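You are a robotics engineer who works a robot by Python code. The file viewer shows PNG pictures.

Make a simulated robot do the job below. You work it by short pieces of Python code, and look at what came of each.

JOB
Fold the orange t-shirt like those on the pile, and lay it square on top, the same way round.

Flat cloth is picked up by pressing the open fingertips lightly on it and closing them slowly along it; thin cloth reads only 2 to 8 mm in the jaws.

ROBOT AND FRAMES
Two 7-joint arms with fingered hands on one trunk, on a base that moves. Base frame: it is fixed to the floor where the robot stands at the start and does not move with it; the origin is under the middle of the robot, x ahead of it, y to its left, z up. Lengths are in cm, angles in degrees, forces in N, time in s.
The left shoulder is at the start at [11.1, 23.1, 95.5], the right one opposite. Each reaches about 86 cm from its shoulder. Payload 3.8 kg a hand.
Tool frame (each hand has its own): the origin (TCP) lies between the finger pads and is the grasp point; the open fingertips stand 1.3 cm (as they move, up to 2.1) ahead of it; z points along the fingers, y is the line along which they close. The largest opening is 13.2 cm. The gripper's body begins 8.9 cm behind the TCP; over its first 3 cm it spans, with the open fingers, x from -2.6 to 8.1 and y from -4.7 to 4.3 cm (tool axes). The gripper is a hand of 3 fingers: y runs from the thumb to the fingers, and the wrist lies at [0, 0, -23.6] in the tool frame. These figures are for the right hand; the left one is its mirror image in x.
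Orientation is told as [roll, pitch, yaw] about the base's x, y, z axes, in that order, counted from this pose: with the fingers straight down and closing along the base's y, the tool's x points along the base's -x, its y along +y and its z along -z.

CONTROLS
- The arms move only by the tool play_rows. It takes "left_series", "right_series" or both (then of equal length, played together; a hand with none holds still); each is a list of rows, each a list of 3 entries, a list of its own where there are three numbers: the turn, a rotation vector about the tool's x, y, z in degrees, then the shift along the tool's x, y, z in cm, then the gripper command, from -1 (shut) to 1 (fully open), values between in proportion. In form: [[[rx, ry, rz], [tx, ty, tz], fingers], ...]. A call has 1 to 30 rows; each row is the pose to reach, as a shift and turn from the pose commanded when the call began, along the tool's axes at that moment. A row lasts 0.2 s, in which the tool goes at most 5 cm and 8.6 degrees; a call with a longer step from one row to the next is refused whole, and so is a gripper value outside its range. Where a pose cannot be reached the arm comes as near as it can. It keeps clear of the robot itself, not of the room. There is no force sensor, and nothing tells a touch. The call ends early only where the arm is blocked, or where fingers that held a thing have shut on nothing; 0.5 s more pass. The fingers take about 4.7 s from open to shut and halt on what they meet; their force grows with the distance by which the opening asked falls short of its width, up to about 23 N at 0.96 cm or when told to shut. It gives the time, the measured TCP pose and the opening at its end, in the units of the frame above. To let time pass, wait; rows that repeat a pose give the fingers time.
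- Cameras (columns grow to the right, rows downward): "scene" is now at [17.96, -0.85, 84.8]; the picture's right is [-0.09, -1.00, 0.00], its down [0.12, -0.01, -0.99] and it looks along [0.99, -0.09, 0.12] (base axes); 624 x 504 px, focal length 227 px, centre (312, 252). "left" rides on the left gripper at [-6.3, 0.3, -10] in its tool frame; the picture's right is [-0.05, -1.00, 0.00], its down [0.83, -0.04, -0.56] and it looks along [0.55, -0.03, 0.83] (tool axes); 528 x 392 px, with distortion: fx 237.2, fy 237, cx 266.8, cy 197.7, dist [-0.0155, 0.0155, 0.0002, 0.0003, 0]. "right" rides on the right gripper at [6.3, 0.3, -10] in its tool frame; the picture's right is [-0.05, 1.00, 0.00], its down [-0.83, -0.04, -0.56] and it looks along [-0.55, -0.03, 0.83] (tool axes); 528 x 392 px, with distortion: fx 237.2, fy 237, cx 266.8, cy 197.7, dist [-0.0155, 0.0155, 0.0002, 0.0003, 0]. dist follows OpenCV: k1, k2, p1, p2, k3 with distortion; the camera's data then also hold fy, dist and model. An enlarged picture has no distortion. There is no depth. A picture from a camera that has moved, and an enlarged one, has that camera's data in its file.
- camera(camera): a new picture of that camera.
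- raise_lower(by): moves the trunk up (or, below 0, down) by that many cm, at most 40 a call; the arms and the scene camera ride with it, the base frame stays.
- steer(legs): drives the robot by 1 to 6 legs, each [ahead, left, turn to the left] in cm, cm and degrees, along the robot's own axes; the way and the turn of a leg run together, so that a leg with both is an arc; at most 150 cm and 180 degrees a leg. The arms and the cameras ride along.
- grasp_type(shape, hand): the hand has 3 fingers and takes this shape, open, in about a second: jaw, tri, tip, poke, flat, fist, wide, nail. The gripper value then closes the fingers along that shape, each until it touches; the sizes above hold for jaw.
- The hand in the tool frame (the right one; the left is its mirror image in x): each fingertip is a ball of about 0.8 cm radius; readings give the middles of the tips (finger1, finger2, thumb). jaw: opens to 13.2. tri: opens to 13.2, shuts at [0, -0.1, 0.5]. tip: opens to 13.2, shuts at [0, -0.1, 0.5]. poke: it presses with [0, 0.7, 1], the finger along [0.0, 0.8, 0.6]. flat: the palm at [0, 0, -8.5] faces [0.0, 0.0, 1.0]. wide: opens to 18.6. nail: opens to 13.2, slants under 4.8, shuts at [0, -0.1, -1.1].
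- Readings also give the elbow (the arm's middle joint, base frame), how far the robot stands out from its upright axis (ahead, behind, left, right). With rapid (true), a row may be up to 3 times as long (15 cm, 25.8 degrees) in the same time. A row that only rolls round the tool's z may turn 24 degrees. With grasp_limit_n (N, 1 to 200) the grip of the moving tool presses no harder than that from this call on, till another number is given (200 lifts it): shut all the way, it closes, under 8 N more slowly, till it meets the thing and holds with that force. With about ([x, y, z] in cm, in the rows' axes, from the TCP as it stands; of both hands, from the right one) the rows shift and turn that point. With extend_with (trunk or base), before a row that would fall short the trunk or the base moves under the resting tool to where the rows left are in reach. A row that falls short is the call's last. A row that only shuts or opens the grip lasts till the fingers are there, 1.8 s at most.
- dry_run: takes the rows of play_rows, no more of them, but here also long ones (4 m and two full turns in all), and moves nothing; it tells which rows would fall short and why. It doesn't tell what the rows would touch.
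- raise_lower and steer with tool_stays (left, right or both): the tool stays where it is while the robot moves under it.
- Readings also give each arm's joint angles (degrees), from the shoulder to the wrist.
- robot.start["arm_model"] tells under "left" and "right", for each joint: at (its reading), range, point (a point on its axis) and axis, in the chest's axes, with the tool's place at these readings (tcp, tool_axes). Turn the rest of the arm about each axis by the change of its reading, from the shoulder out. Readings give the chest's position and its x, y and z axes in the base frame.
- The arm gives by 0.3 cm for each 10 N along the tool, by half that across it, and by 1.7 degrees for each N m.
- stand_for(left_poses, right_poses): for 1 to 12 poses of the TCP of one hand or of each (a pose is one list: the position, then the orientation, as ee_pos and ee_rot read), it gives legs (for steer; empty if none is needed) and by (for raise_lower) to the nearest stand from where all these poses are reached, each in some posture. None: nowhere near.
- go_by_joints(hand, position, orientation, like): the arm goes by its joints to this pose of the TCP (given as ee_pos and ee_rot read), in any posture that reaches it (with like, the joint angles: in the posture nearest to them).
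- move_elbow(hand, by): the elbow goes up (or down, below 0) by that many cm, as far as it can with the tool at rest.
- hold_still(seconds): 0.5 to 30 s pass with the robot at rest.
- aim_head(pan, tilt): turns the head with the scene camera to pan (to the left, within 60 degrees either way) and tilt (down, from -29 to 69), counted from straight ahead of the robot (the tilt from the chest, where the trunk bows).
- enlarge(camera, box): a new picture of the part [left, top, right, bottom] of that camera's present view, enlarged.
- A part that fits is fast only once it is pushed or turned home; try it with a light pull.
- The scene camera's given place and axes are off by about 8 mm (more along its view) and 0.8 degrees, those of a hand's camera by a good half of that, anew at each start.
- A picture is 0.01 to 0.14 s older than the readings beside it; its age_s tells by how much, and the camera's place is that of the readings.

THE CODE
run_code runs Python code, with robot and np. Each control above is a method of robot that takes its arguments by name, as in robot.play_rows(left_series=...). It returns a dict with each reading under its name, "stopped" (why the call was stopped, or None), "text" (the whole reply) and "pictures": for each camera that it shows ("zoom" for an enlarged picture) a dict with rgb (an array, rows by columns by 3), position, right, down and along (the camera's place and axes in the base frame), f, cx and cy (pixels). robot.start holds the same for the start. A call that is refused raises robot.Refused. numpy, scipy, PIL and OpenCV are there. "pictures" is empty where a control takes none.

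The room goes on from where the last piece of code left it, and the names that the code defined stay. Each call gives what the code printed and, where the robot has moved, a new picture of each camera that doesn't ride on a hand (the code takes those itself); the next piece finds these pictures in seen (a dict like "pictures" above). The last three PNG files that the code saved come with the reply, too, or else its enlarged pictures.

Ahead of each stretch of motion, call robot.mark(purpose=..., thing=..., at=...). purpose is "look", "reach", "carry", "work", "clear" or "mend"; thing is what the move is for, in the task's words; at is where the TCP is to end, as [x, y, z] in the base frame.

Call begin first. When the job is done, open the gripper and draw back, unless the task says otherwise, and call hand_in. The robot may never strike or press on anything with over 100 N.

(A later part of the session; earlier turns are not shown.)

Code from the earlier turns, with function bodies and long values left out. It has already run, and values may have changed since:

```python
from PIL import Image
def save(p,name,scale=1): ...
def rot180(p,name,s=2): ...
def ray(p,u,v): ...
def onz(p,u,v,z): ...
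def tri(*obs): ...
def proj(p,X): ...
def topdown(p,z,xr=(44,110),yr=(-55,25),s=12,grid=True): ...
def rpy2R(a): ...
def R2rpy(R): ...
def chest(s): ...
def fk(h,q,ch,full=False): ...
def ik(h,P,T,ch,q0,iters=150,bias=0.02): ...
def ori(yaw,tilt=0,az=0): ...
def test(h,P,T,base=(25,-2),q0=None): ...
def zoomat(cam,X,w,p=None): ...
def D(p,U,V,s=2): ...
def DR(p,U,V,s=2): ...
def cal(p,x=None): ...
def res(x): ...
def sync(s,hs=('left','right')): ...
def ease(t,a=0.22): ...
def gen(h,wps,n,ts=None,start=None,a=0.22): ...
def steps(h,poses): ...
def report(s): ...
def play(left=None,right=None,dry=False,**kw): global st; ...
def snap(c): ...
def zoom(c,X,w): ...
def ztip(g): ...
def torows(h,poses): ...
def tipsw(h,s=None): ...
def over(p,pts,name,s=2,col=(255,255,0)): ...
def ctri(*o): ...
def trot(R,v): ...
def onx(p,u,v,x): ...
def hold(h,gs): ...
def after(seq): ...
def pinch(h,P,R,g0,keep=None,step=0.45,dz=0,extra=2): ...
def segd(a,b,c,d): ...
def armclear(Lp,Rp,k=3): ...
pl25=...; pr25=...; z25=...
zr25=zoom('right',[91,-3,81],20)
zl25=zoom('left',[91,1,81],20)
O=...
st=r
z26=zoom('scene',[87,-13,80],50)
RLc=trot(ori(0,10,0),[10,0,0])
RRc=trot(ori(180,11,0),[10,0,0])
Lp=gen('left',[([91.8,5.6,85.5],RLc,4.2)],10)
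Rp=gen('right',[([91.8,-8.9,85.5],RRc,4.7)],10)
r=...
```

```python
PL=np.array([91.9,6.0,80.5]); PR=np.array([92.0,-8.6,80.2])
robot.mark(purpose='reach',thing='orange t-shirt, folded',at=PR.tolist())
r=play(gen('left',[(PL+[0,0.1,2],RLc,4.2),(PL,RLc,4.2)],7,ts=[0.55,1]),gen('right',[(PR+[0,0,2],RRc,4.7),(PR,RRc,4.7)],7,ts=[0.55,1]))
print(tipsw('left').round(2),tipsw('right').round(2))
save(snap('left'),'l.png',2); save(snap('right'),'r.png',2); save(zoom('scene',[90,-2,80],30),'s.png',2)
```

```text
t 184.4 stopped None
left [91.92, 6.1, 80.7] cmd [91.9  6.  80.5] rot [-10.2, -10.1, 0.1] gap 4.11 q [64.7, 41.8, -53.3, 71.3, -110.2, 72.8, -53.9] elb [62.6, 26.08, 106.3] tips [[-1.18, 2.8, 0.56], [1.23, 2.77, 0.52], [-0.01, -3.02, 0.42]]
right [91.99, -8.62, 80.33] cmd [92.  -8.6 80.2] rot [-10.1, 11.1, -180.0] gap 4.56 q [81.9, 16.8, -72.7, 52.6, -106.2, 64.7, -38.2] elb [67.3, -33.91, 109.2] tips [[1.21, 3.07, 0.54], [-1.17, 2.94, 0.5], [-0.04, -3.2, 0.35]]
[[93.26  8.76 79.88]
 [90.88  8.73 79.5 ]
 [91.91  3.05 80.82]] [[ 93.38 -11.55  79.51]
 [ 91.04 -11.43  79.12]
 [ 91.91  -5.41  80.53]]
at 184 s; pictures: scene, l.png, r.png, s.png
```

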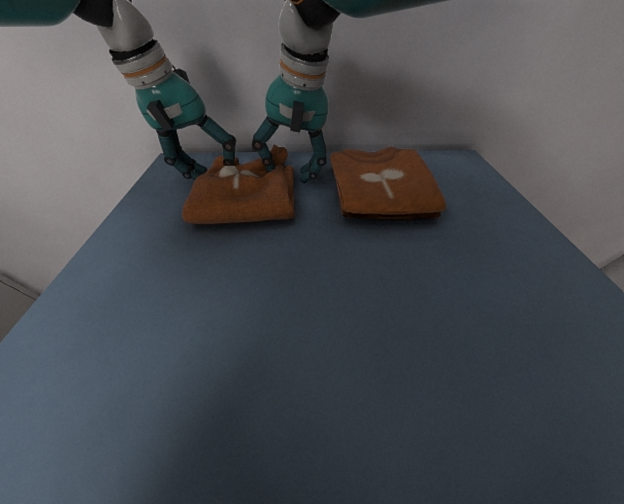

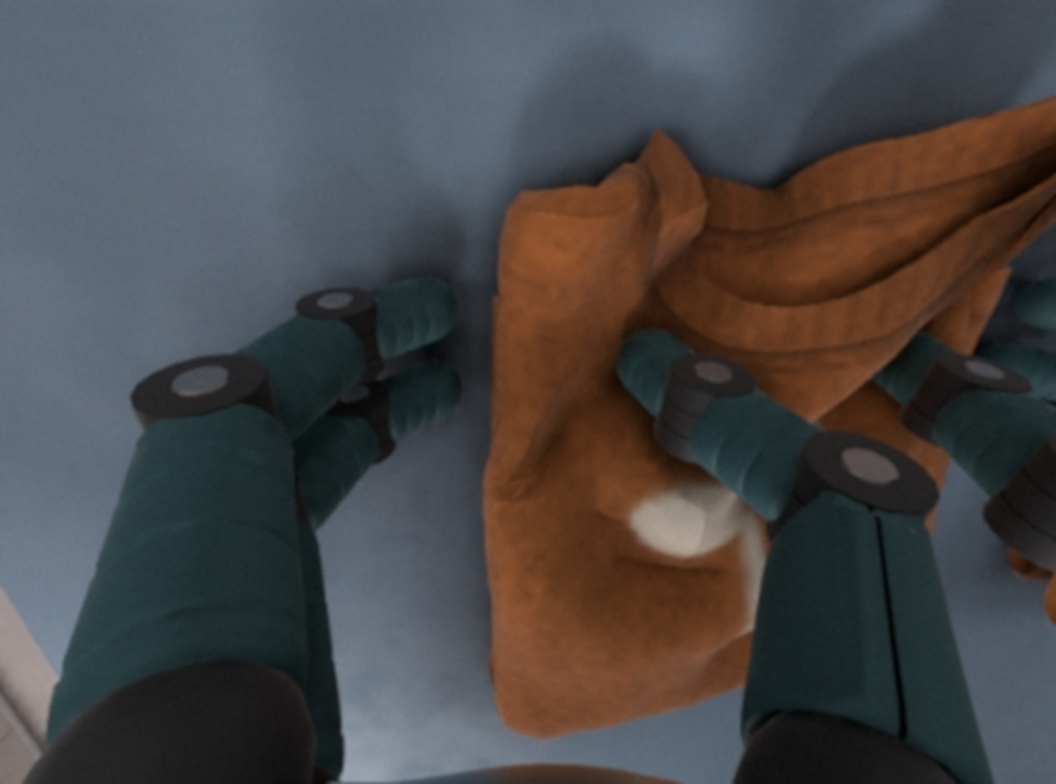

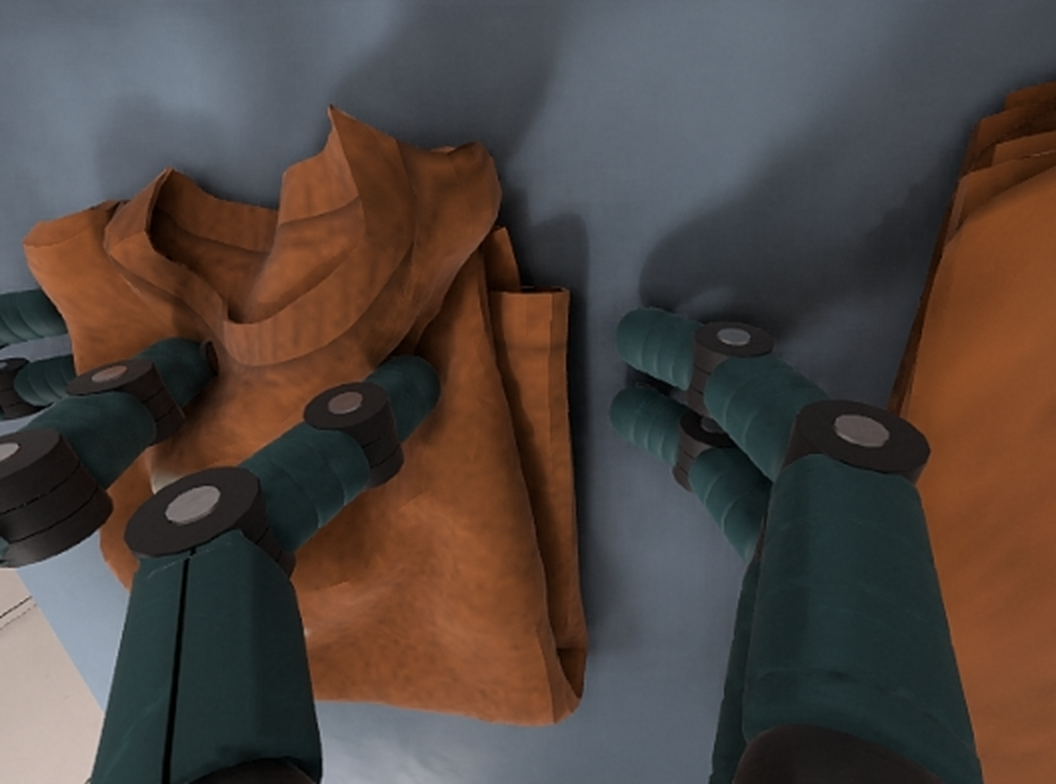

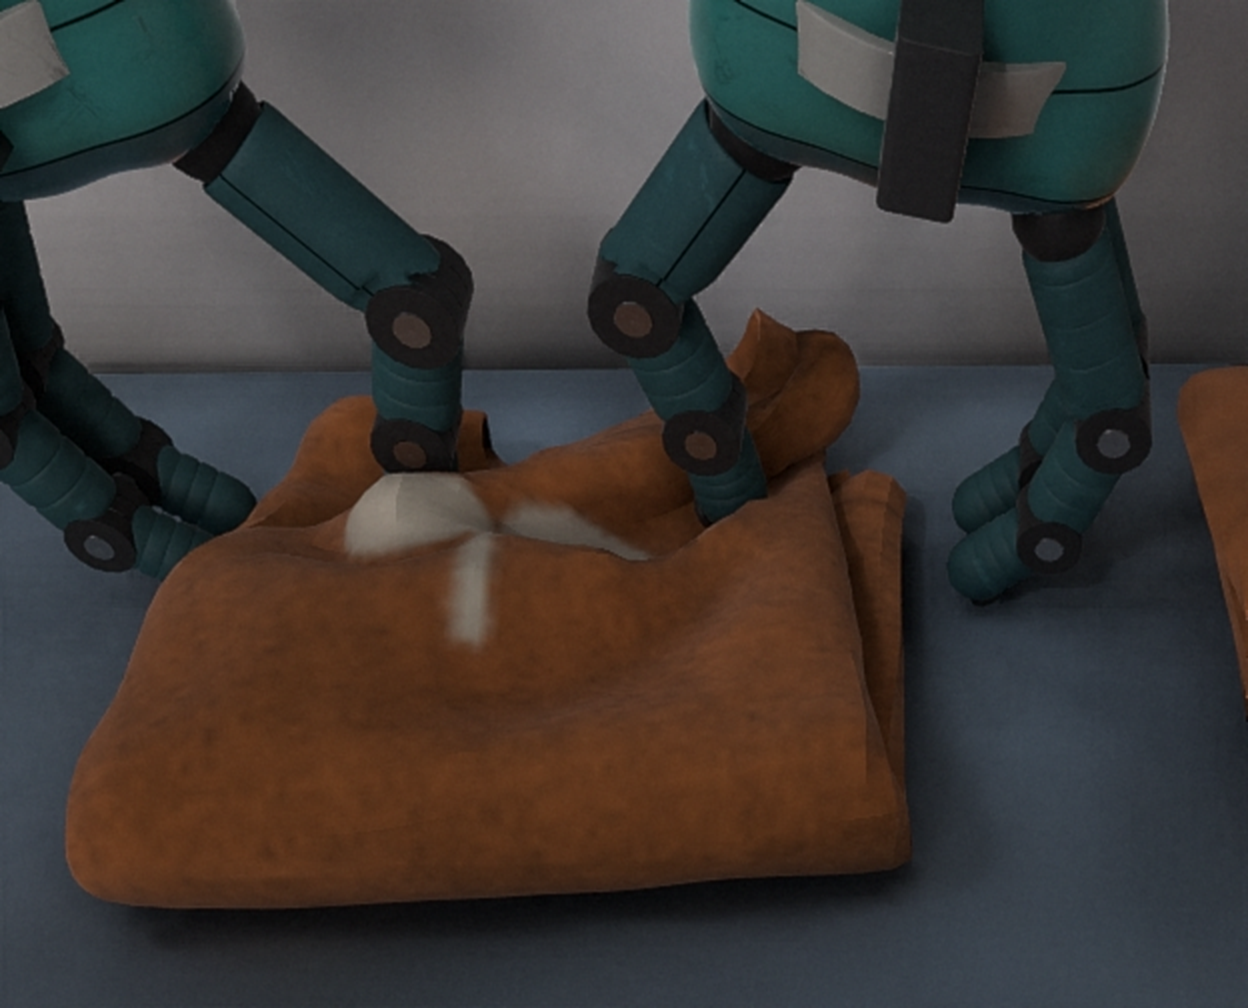

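```python
def scoop(P,base,sg,g0,share,n=10,r0=10,r1=22):
    out=[]
    for i in range(1,n+1):
        f=i/n; g=g0*(1-f)
        out.append((P+[0,sg*share*(g0-max(g,0.8))/2,-0.08*f],trot(base,[r0+(r1-r0)*f,0,0]),g))
    return out+[out[-1]]*2
Lp=scoop(np.array([91.9,6.0,80.52]),ori(0,10,0),-1,4.2,0.75); Rp=scoop(np.array([92.0,-8.6,80.18]),ori(180,11,0),1,4.7,0.85)
r=play(Lp,Rp,dry=True)
if 'every row' in r['text']:
    r=play(Lp,Rp)
    print(tipsw('left').round(2),tipsw('right').round(2))
    save(snap('left'),'l.png',2); save(snap('right'),'r.png',2); save(zoom('scene',[90,-2,80],30),'s.png',2)
```

```text
{'left': (np.float64(0.16), np.float64(1.2)), 'right': (np.float64(0.2), np.float64(1.2))}
every row is in reach
left fingertips at the last pose, as now bent (base frame): [[93.3, 7.1, 79.2], [91.0, 7.1, 78.7], [91.8, 1.8, 81.2]]
right fingertips at the last pose, as now bent (base frame): [[93.5, -9.6, 78.8], [91.1, -9.5, 78.3], [91.8, -3.8, 80.9]]
t 187.3 stopped None
left [91.87, 4.76, 80.51] cmd [91.9   4.72 80.44] rot [-22.0, -10.1, 0.1] gap 0.96 q [60.6, 42.2, -47.9, 69.0, -101.3, 67.8, -63.4] elb [61.41, 27.0, 104.71] tips [[-1.19, 1.0, 0.41], [1.21, 0.99, 0.4], [0.03, -0.9, 0.21]]
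right [91.98, -6.92, 80.19] cmd [92.   -6.94 80.1 ] rot [-22.1, 10.9, 179.9] gap 0.75 q [77.3, 19.5, -67.5, 54.8, -101.4, 57.5, -45.3] elb [66.72, -36.2, 107.31] tips [[1.17, 0.66, 0.28], [-1.19, 0.93, 0.34], [-0.02, -0.6, 0.13]]
[[93.17  5.54 79.98]
 [90.81  5.53 79.57]
 [91.82  3.85 80.64]] [[93.22 -7.43 79.91]
 [90.94 -7.65 79.31]
 [91.94 -6.32 80.29]]
at 188 s; pictures: scene, l.png, r.png, s.png
```

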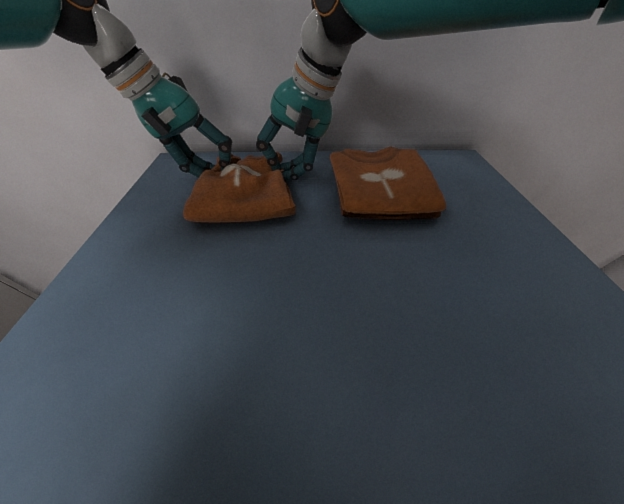

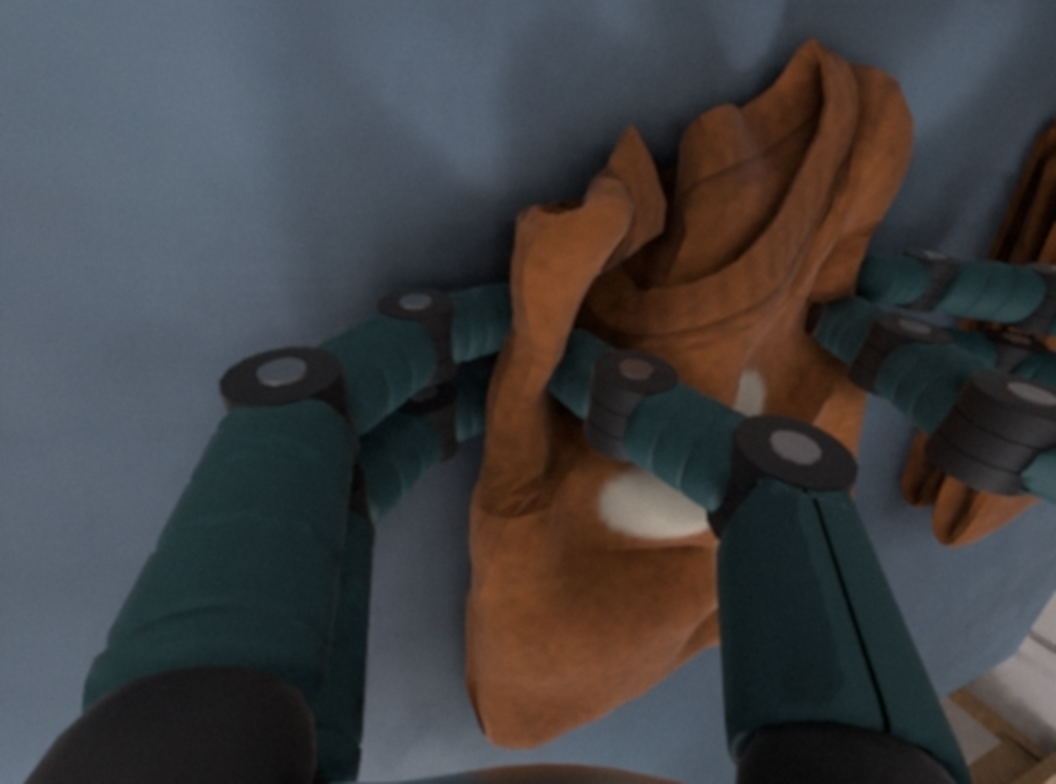

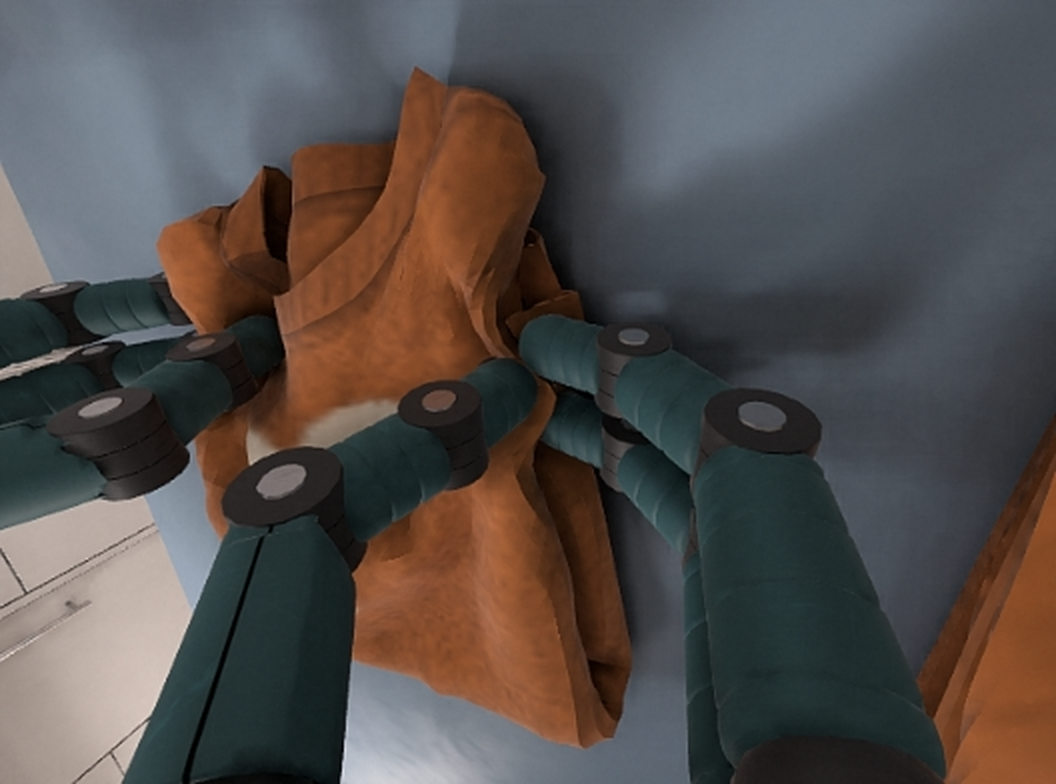

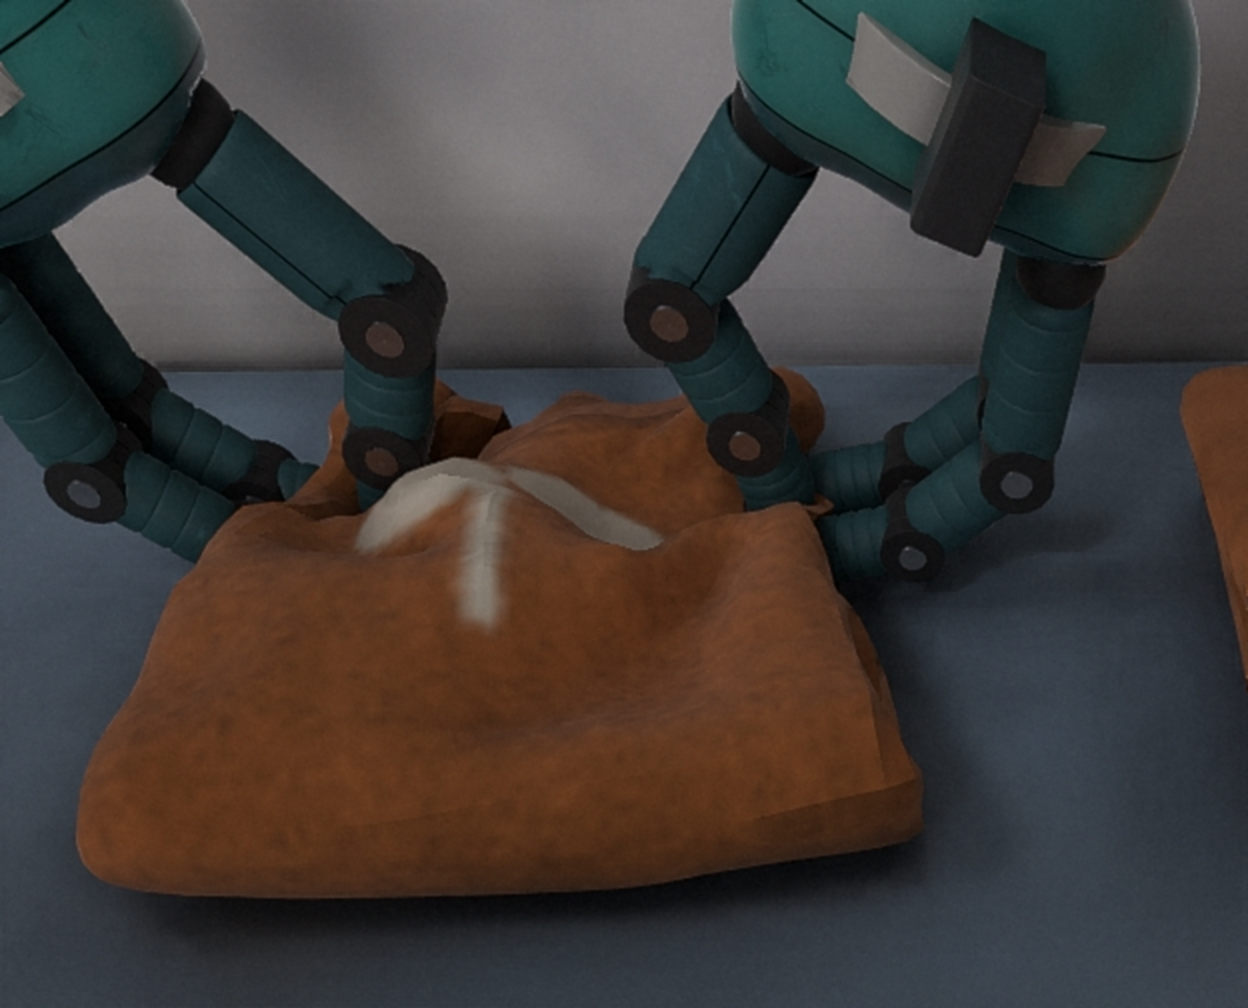

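```python
def oL(t,roll=22,yaw=0): return trot(ori(yaw,t,yaw),[roll,0,0])
def oR(t,roll=22,yaw=0): return trot(ori(180+yaw,t,yaw),[roll,0,0])
Lp=gen('left',[([91.6,4.9,83],oL(16),0),([90,5.1,87.3],oL(30),0)],10,ts=[0.38,1])
Rp=gen('right',[([91.7,-7.3,82.7],oR(17),0),([90.2,-7.7,87],oR(31),0)],10,ts=[0.38,1])
robot.mark(purpose='carry',thing='orange t-shirt, folded',at=[90.2,-7.7,87])
r=play(Lp,Rp)
save(snap('left'),'l.png',2); save(snap('right'),'r.png',2); save(zoom('scene',[88,-2,83],30),'s.png',2)
```

```text
t 190.7 stopped None
left [90.03, 5.08, 87.31] cmd [90.   5.1 87.3] rot [-22.0, -30.1, 0.1] gap 0.93 q [52.3, 54.9, -44.5, 99.1, -117.5, 57.0, -47.8] elb [56.62, 33.58, 105.69] tips [[-1.24, 0.85, 0.42], [1.21, 0.99, 0.4], [0.03, -0.9, 0.21]]
right [90.15, -7.72, 87.03] cmd [90.2 -7.7 87. ] rot [-21.9, 31.1, -179.6] gap 0.69 q [76.6, 33.0, -71.3, 89.0, -129.9, 54.7, -17.4] elb [66.4, -43.6, 109.21] tips [[1.23, 0.62, 0.27], [-1.19, 0.93, 0.34], [-0.02, -0.6, 0.13]]
at 192 s; pictures: scene, l.png, r.png, s.png
```

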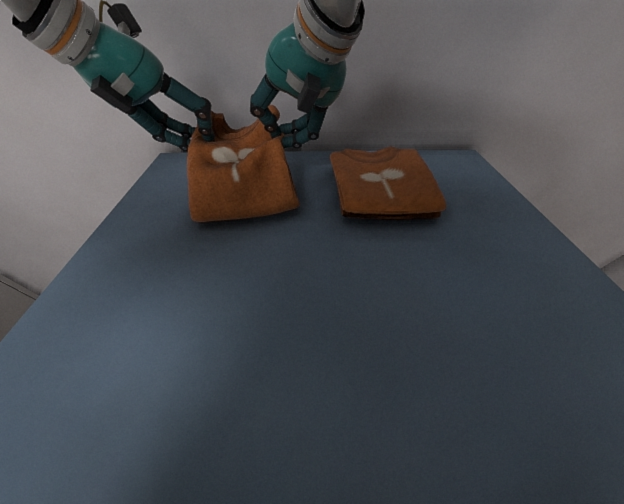

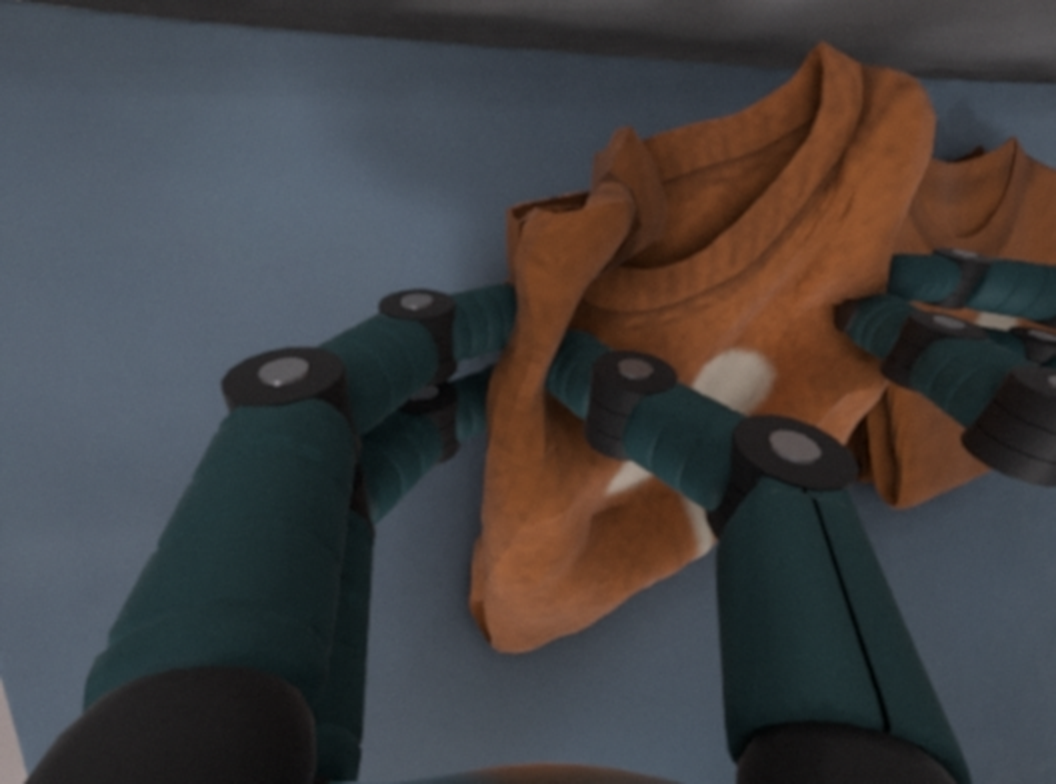

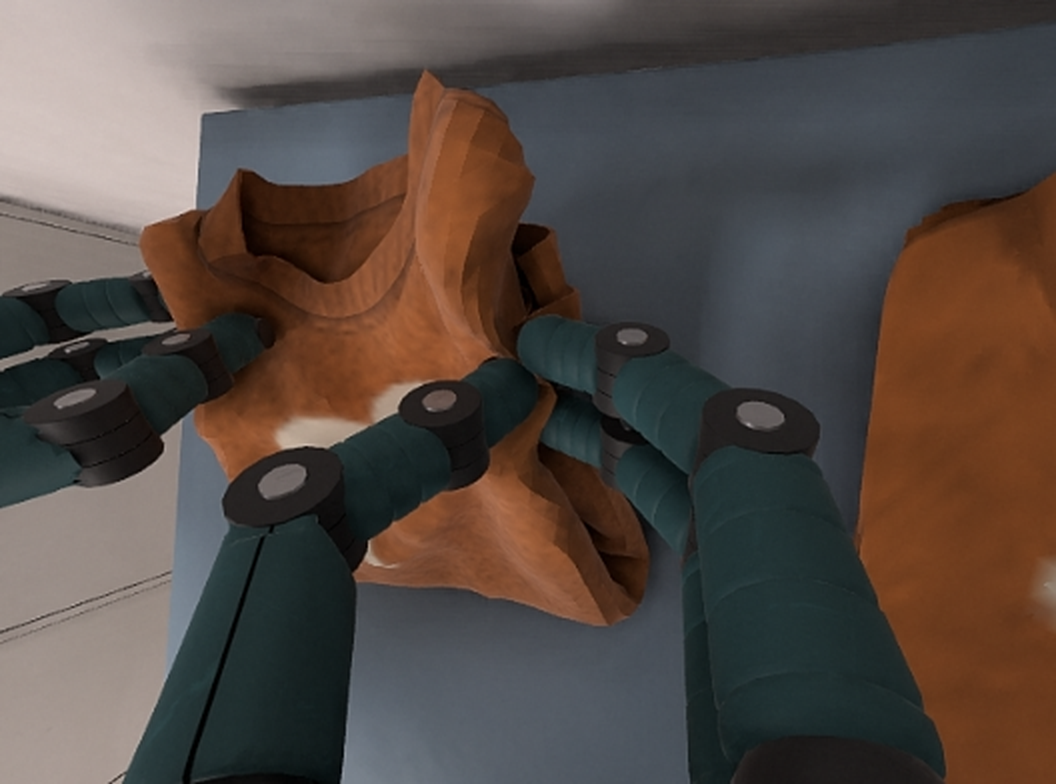

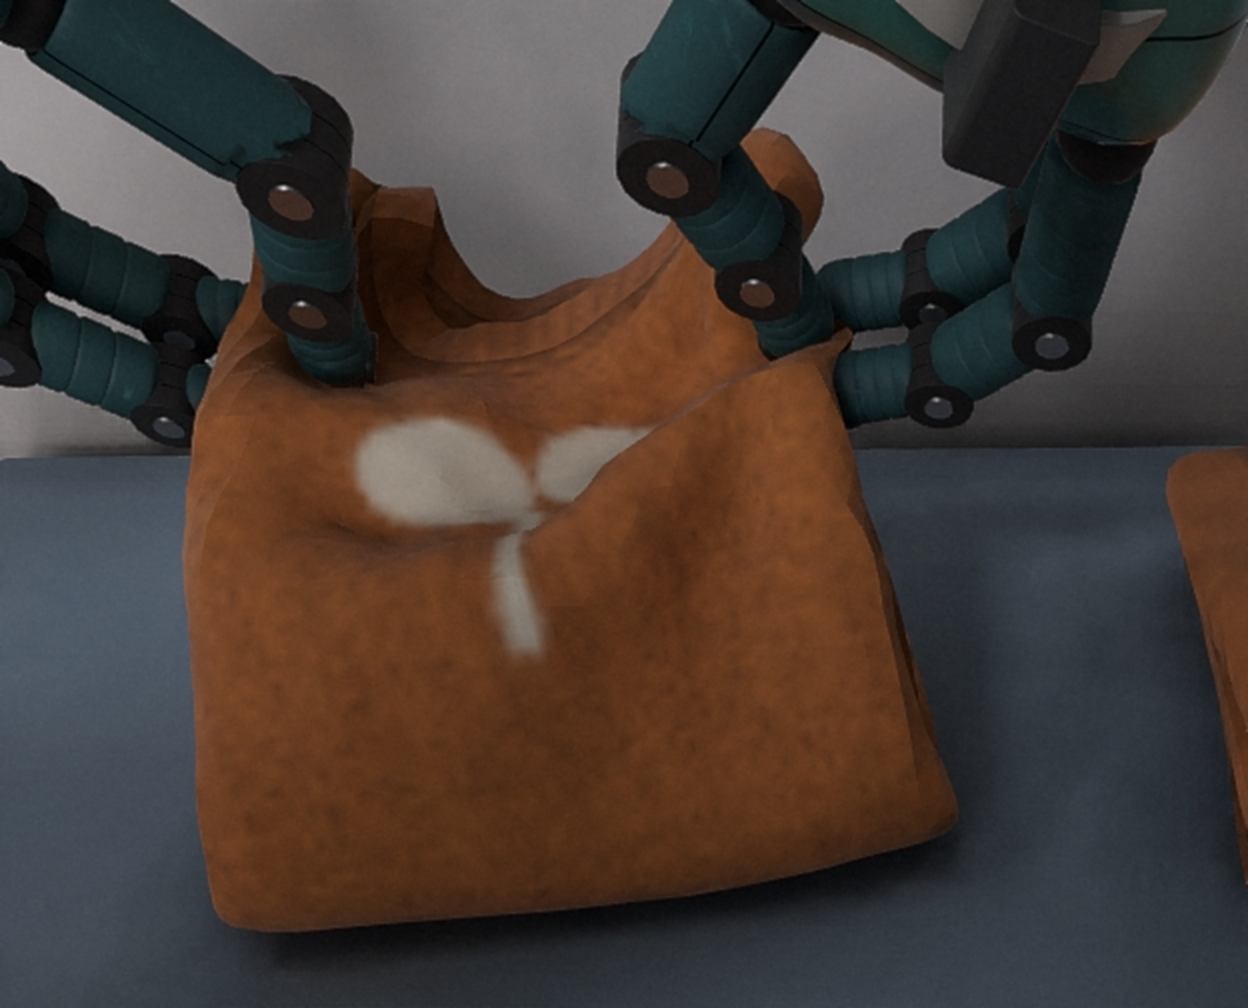

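```python
ps=snap('scene'); pl=snap('left'); pr=snap('right')
z=zoom('scene',[88,-12,82],60)
save(z,'a.png',1)
save(pl,'b.png',2); save(pr,'c.png',2)
print(z['rgb'].shape)
print(tipsw('left'),tipsw('right'))
```

```text
(504, 624, 3)
[[91.45667044  5.71326248 87.31949074]
 [89.35381488  5.84689038 86.06145972]
 [89.93420547  4.16669856 87.41818453]] [[91.45533909 -8.18545021 87.25281373]
 [89.47831959 -8.4607791  85.84818286]
 [90.0753586  -7.11531619 87.1080138 ]]
at 194 s; pictures: a.png, b.png, c.png
```

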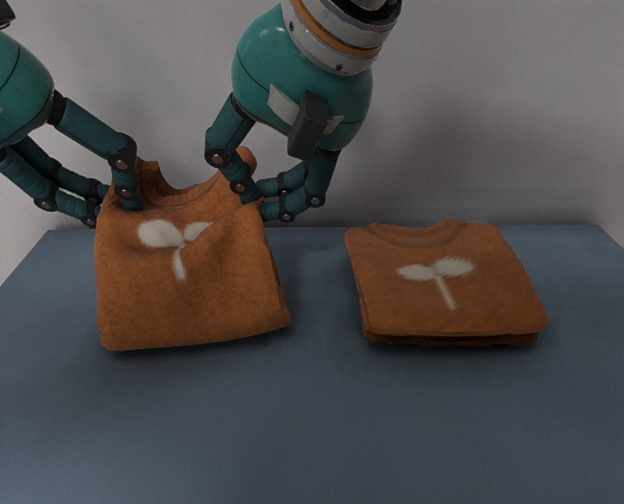

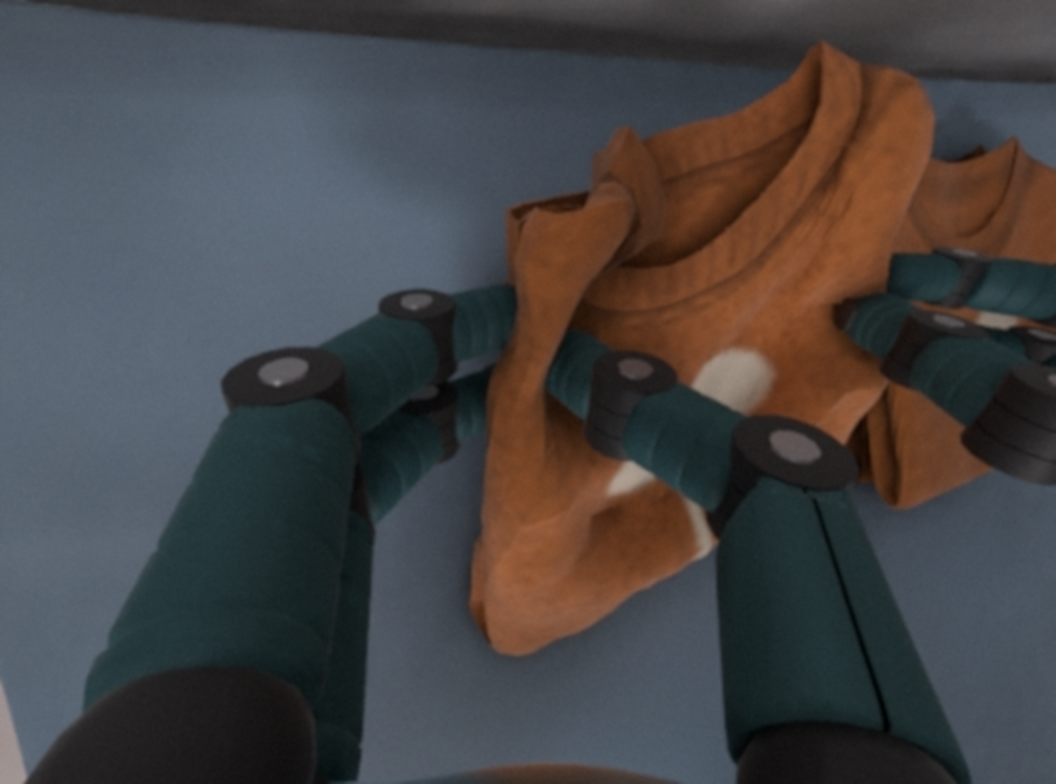

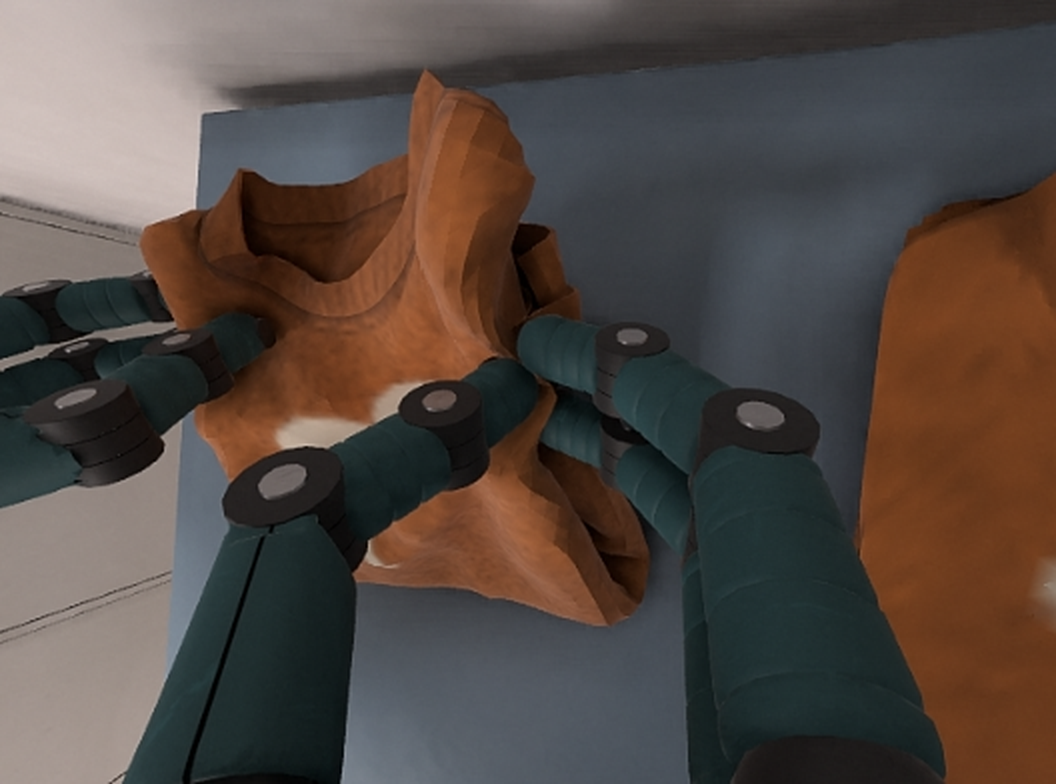

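```python
ts=[0.3,0.52,1.0]
Lp=gen('left',[([87.2,4.6,95.5],oL(42),0),([86.3,-1.0,99.5],oL(46),0),([86.0,-18.2,98.8],oL(46),0)],20,ts=ts)
Rp=gen('right',[([87.4,-8.3,95.2],oR(43),0),([86.5,-14.0,99.2],oR(47),0),([86.2,-31.2,98.5],oR(47),0)],20,ts=ts)
play(Lp,Rp,dry=True); armclear(Lp,Rp,4)
L2=gen('left',[([88,-18.2,93],oL(40),0),([93.5,-18.2,84],oL(25),0)],10,start=Lp[-1])
R2=gen('right',[([88,-31.2,93],oR(40),0),([93.5,-31.2,84],oR(25),0)],10,start=Rp[-1])
play(Lp+L2,Rp+R2,dry=True); armclear(Lp+L2,Rp+R2,4)
```

```text
{'left': (np.float64(2.42), np.float64(2.67)), 'right': (np.float64(2.41), np.float64(2.67))}
every row is in reach
left fingertips at the last pose, as now bent (base frame): [[87.4, -17.5, 99.2], [85.7, -17.4, 97.4], [85.9, -19.1, 98.9]]
right fingertips at the last pose, as now bent (base frame): [[87.4, -31.6, 99.1], [85.9, -31.9, 97.2], [86.1, -30.6, 98.6]]
0 18.8 0.0 0.0 [ 57.  34. 107.] [ 79.  14. 106.] [ 67. -44. 110.] [ 79. -17. 106.]
4 18.8 0.0 0.0 [ 55.  36. 109.] [ 75.  14. 110.] [ 67. -45. 113.] [ 75. -17. 109.]
8 19.0 0.0 0.0 [ 56.  36. 110.] [ 71.  11. 114.] [ 66. -49. 116.] [ 71. -20. 114.]
12 19.0 0.0 0.0 [ 61.  30. 109.] [ 70.   2. 115.] [ 61. -57. 117.] [ 70. -28. 114.]
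16 19.0 0.0 0.0 [ 66.  23. 110.] [ 70.  -7. 114.] [ 55. -63. 118.] [ 70. -37. 114.]
19 19.0 0.0 0.0 [ 67.  20. 112.] [ 70.  -9. 114.] [ 53. -64. 119.] [ 70. -40. 113.]
{'left': (np.float64(2.42), np.float64(3.2)), 'right': (np.float64(2.41), np.float64(3.05))}
every row is in reach
left fingertips at the last pose, as now bent (base frame): [[94.9, -17.5, 83.9], [92.7, -17.4, 82.8], [93.4, -19.1, 84.2]]
right fingertips at the last pose, as now bent (base frame): [[94.8, -31.7, 84.1], [92.7, -31.9, 82.9], [93.4, -30.6, 84.1]]
0 18.8 0.0 0.0 [ 57.  34. 107.] [ 79.  14. 106.] [ 67. -44. 110.] [ 79. -17. 106.]
4 18.8 0.0 0.0 [ 55.  36. 109.] [ 75.  14. 110.] [ 67. -45. 113.] [ 75. -17. 109.]
8 19.0 0.0 0.0 [ 56.  36. 110.] [ 71.  11. 114.] [ 66. -49. 116.] [ 71. -20. 114.]
12 19.0 0.0 0.0 [ 61.  30. 109.] [ 70.   2. 115.] [ 61. -57. 117.] [ 70. -28. 114.]
16 19.0 0.0 0.0 [ 66.  23. 110.] [ 70.  -7. 114.] [ 55. -63. 118.] [ 70. -37. 114.]
20 19.0 0.0 0.0 [ 67.  20. 112.] [ 70.  -9. 114.] [ 53. -64. 118.] [ 70. -40. 113.]
24 19.0 0.0 0.0 [ 67.  19. 111.] [ 76.  -9. 108.] [ 56. -61. 116.] [ 76. -40. 108.]
28 19.0 0.0 0.0 [ 68.  15. 110.] [ 84.  -9. 104.] [ 61. -57. 113.] [ 84. -40. 104.]
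29 19.0 0.0 0.0 [ 68.  15. 111.] [ 84.  -9. 104.] [ 61. -56. 113.] [ 84. -40. 104.]
at 197 s; pictures: scene
```

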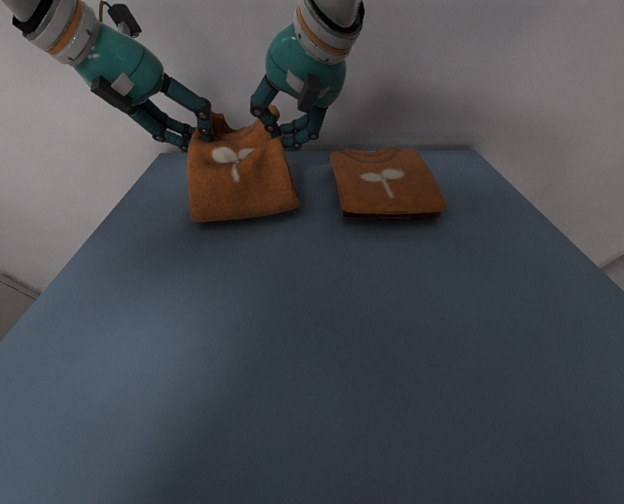

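```python
pile_ref=zoom('scene',[88,-25,81],36)
robot.mark(purpose='carry',thing='orange t-shirt',at=[86.0,-18.2,98.8])
r=play(Lp,Rp)
z=zoom('scene',[86,-25,88],50)
pl=snap('left'); pr=snap('right')
save(z,'a.png',2)
save(pl,'b.png',2); save(pr,'c.png',2)
```

```text
t 203.6 stopped None
left [86.05, -18.16, 98.81] cmd [ 86.  -18.2  98.8] rot [-22.0, -46.0, 0.1] gap 0.93 q [68.2, 28.1, -51.6, 110.3, -151.0, 79.3, -18.3] elb [64.8, 18.61, 104.81] tips [[-1.24, 0.85, 0.42], [1.21, 0.99, 0.4], [0.02, -0.77, 0.19]]
right [86.21, -31.16, 98.52] cmd [ 86.2 -31.2  98.5] rot [-22.3, 46.9, 179.7] gap 0.69 q [67.2, 80.1, -64.0, 123.7, -131.9, 40.4, -19.9] elb [52.81, -63.79, 118.49] tips [[1.23, 0.62, 0.27], [-1.22, 0.81, 0.34], [0.07, -0.47, 0.12]]
at 204 s; pictures: scene, a.png, b.png, c.png
```

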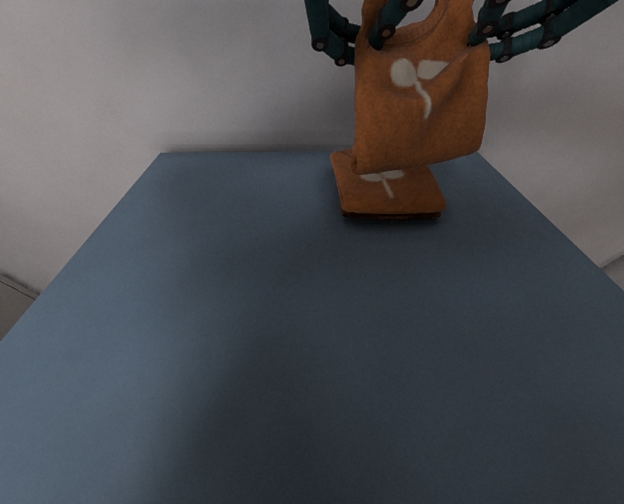

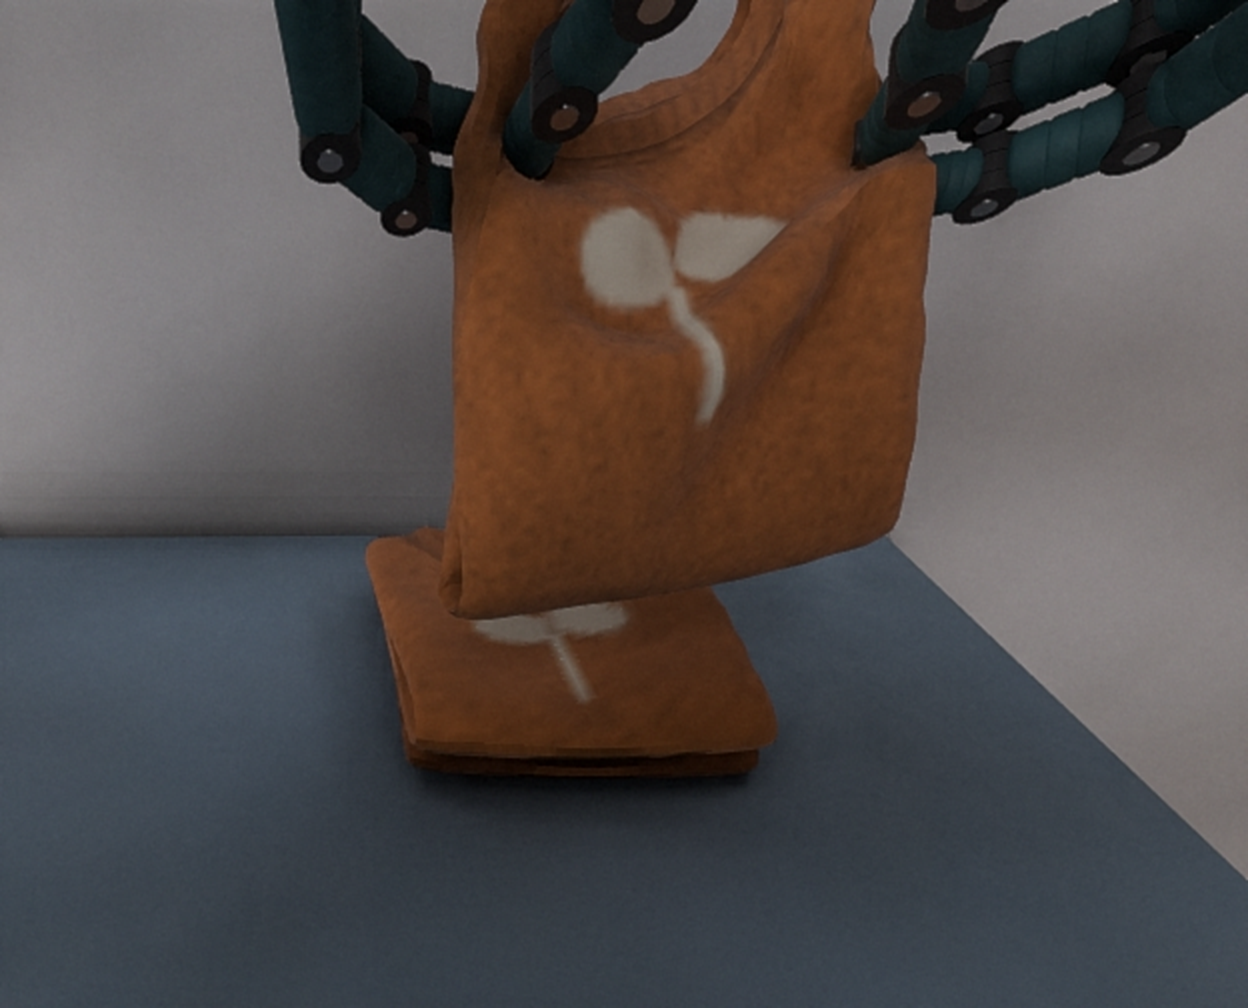

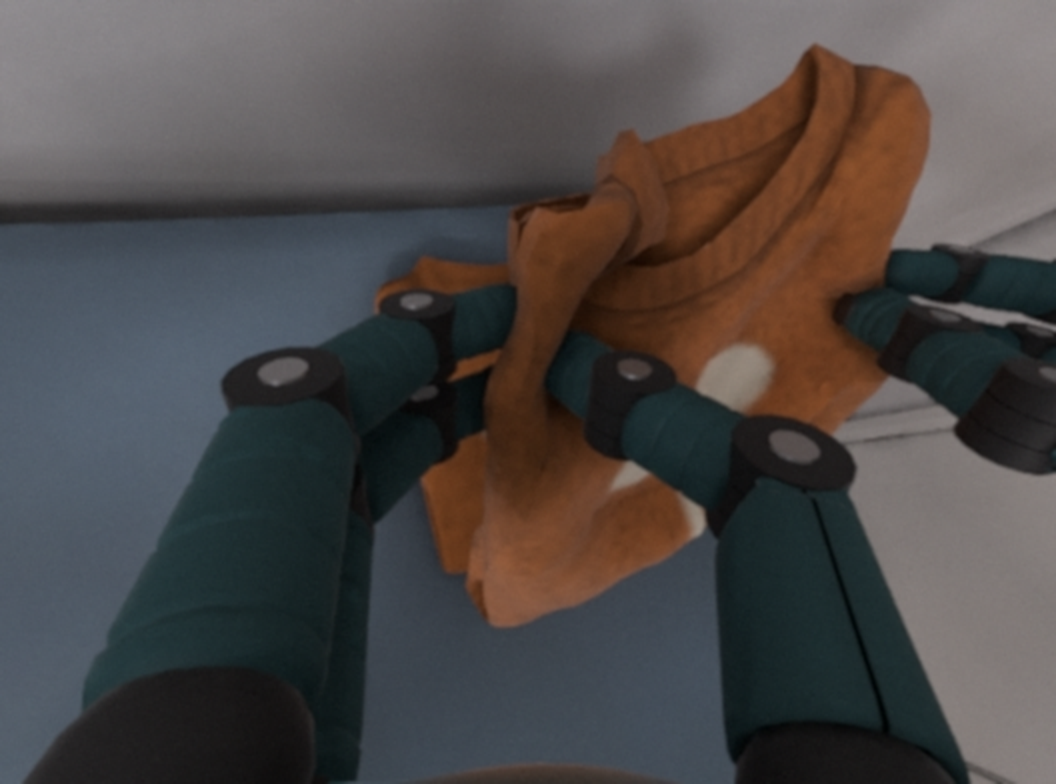

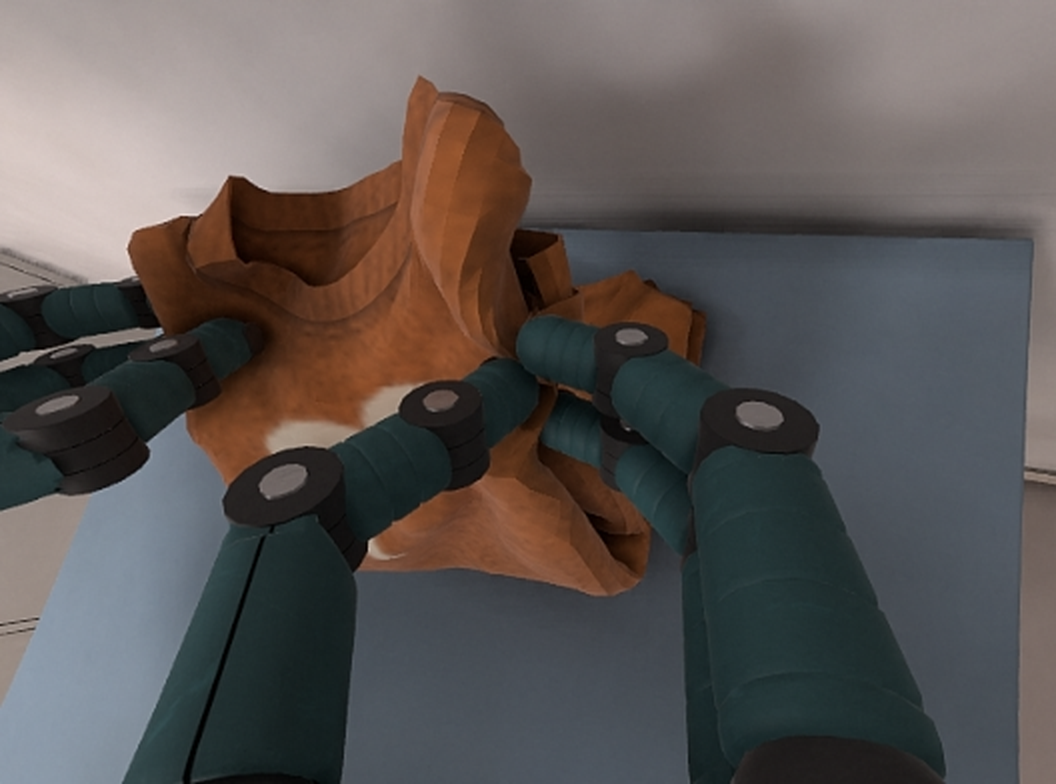

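```python
print('fold L',ctri(D(z,453,612),D(pl,492,620)))
print('fold R',ctri(D(z,893,537),D(pr,628,590)))
print('pile near L',ctri(D(z,415,745),D(pl,445,570)))
print('pile sh L',ctri(D(z,367,543),D(pl,378,293)))
for nm,(u,v) in dict(nl=(415,745),nr=(776,742),sl=(367,543)).items():
    print(nm,[onz(cal(z),u/2-.25,v/2-.25,zz).round(1) for zz in (80.5,81,81.5,82)])
print(cal(z)['position'])
```

```text
fold L (array([ 78.06, -17.76,  87.26]), [0.19, 0.19])
fold R (array([ 80.98, -33.81,  88.41]), [0.12, 0.12])
pile near L (array([ 79.63, -17.12,  80.09]), [0.05, 0.05])
pile sh L (array([ 97.04, -16.22,  80.39]), [0.08, 0.08])
nl [array([ 79.1, -17.1,  80.5]), array([ 78.5, -17. ,  81. ]), array([ 77.9, -16.9,  81.5]), array([ 77.3, -16.7,  82. ])]
nr [array([ 79.2, -32.3,  80.5]), array([ 78.6, -31.9,  81. ]), array([ 78. , -31.4,  81.5]), array([ 77.4, -30.9,  82. ])]
sl [array([ 96.8, -16.1,  80.5]), array([ 95.8, -16. ,  81. ]), array([ 94.8, -15.9,  81.5]), array([ 93.8, -15.8,  82. ])]
[ 52.53060215 -12.10867432 102.19103674]
at 204 s; pictures: none, as the robot has not moved
```

```python
pts={}
pts['colL']=ctri(D(pl,627,131),D(pr,233,178)); pts['colR']=ctri(D(pl,815,45),D(pr,420,77))
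pts['shL']=ctri(D(pl,525,212),D(pr,133,236)); pts['shR']=ctri(D(pl,915,85),D(pr,492,108))
pts['leafc']=ctri(D(z,625,255),D(pl,735,378))
for k,v in pts.items(): print(k,v)
fL=np.array([78.06,-17.76,87.26]); fR=np.array([80.98,-33.81,88.41])
for k in pts: print(k, np.linalg.norm(pts[k][0]-fL).round(1), np.linalg.norm(pts[k][0]-fR).round(1))
zl=zoom('left',[84,-24,96],30); zr=zoom('right',[84,-28,95],30)
save(zl,'a.png',2); save(zr,'b.png',2); save(pile_ref,'c.png',2)
```

```text
colL (array([ 91.03, -21.24, 100.89]), [0.28, 0.28])
colR (array([ 93.34, -27.53, 101.68]), [0.21, 0.21])
shL (array([ 88.9 , -18.09, 100.95]), [0.32, 0.32])
shR (array([ 91.79, -30.17, 102.16]), [0.16, 0.16])
leafc (array([ 85.45, -24.12,  96.68]), [1.54, 1.54])
colL 19.1 20.4
colR 23.2 19.2
shL 17.5 21.6
shR 23.8 17.9
leafc 13.6 13.5
at 204 s; pictures: a.png, b.png, c.png
```

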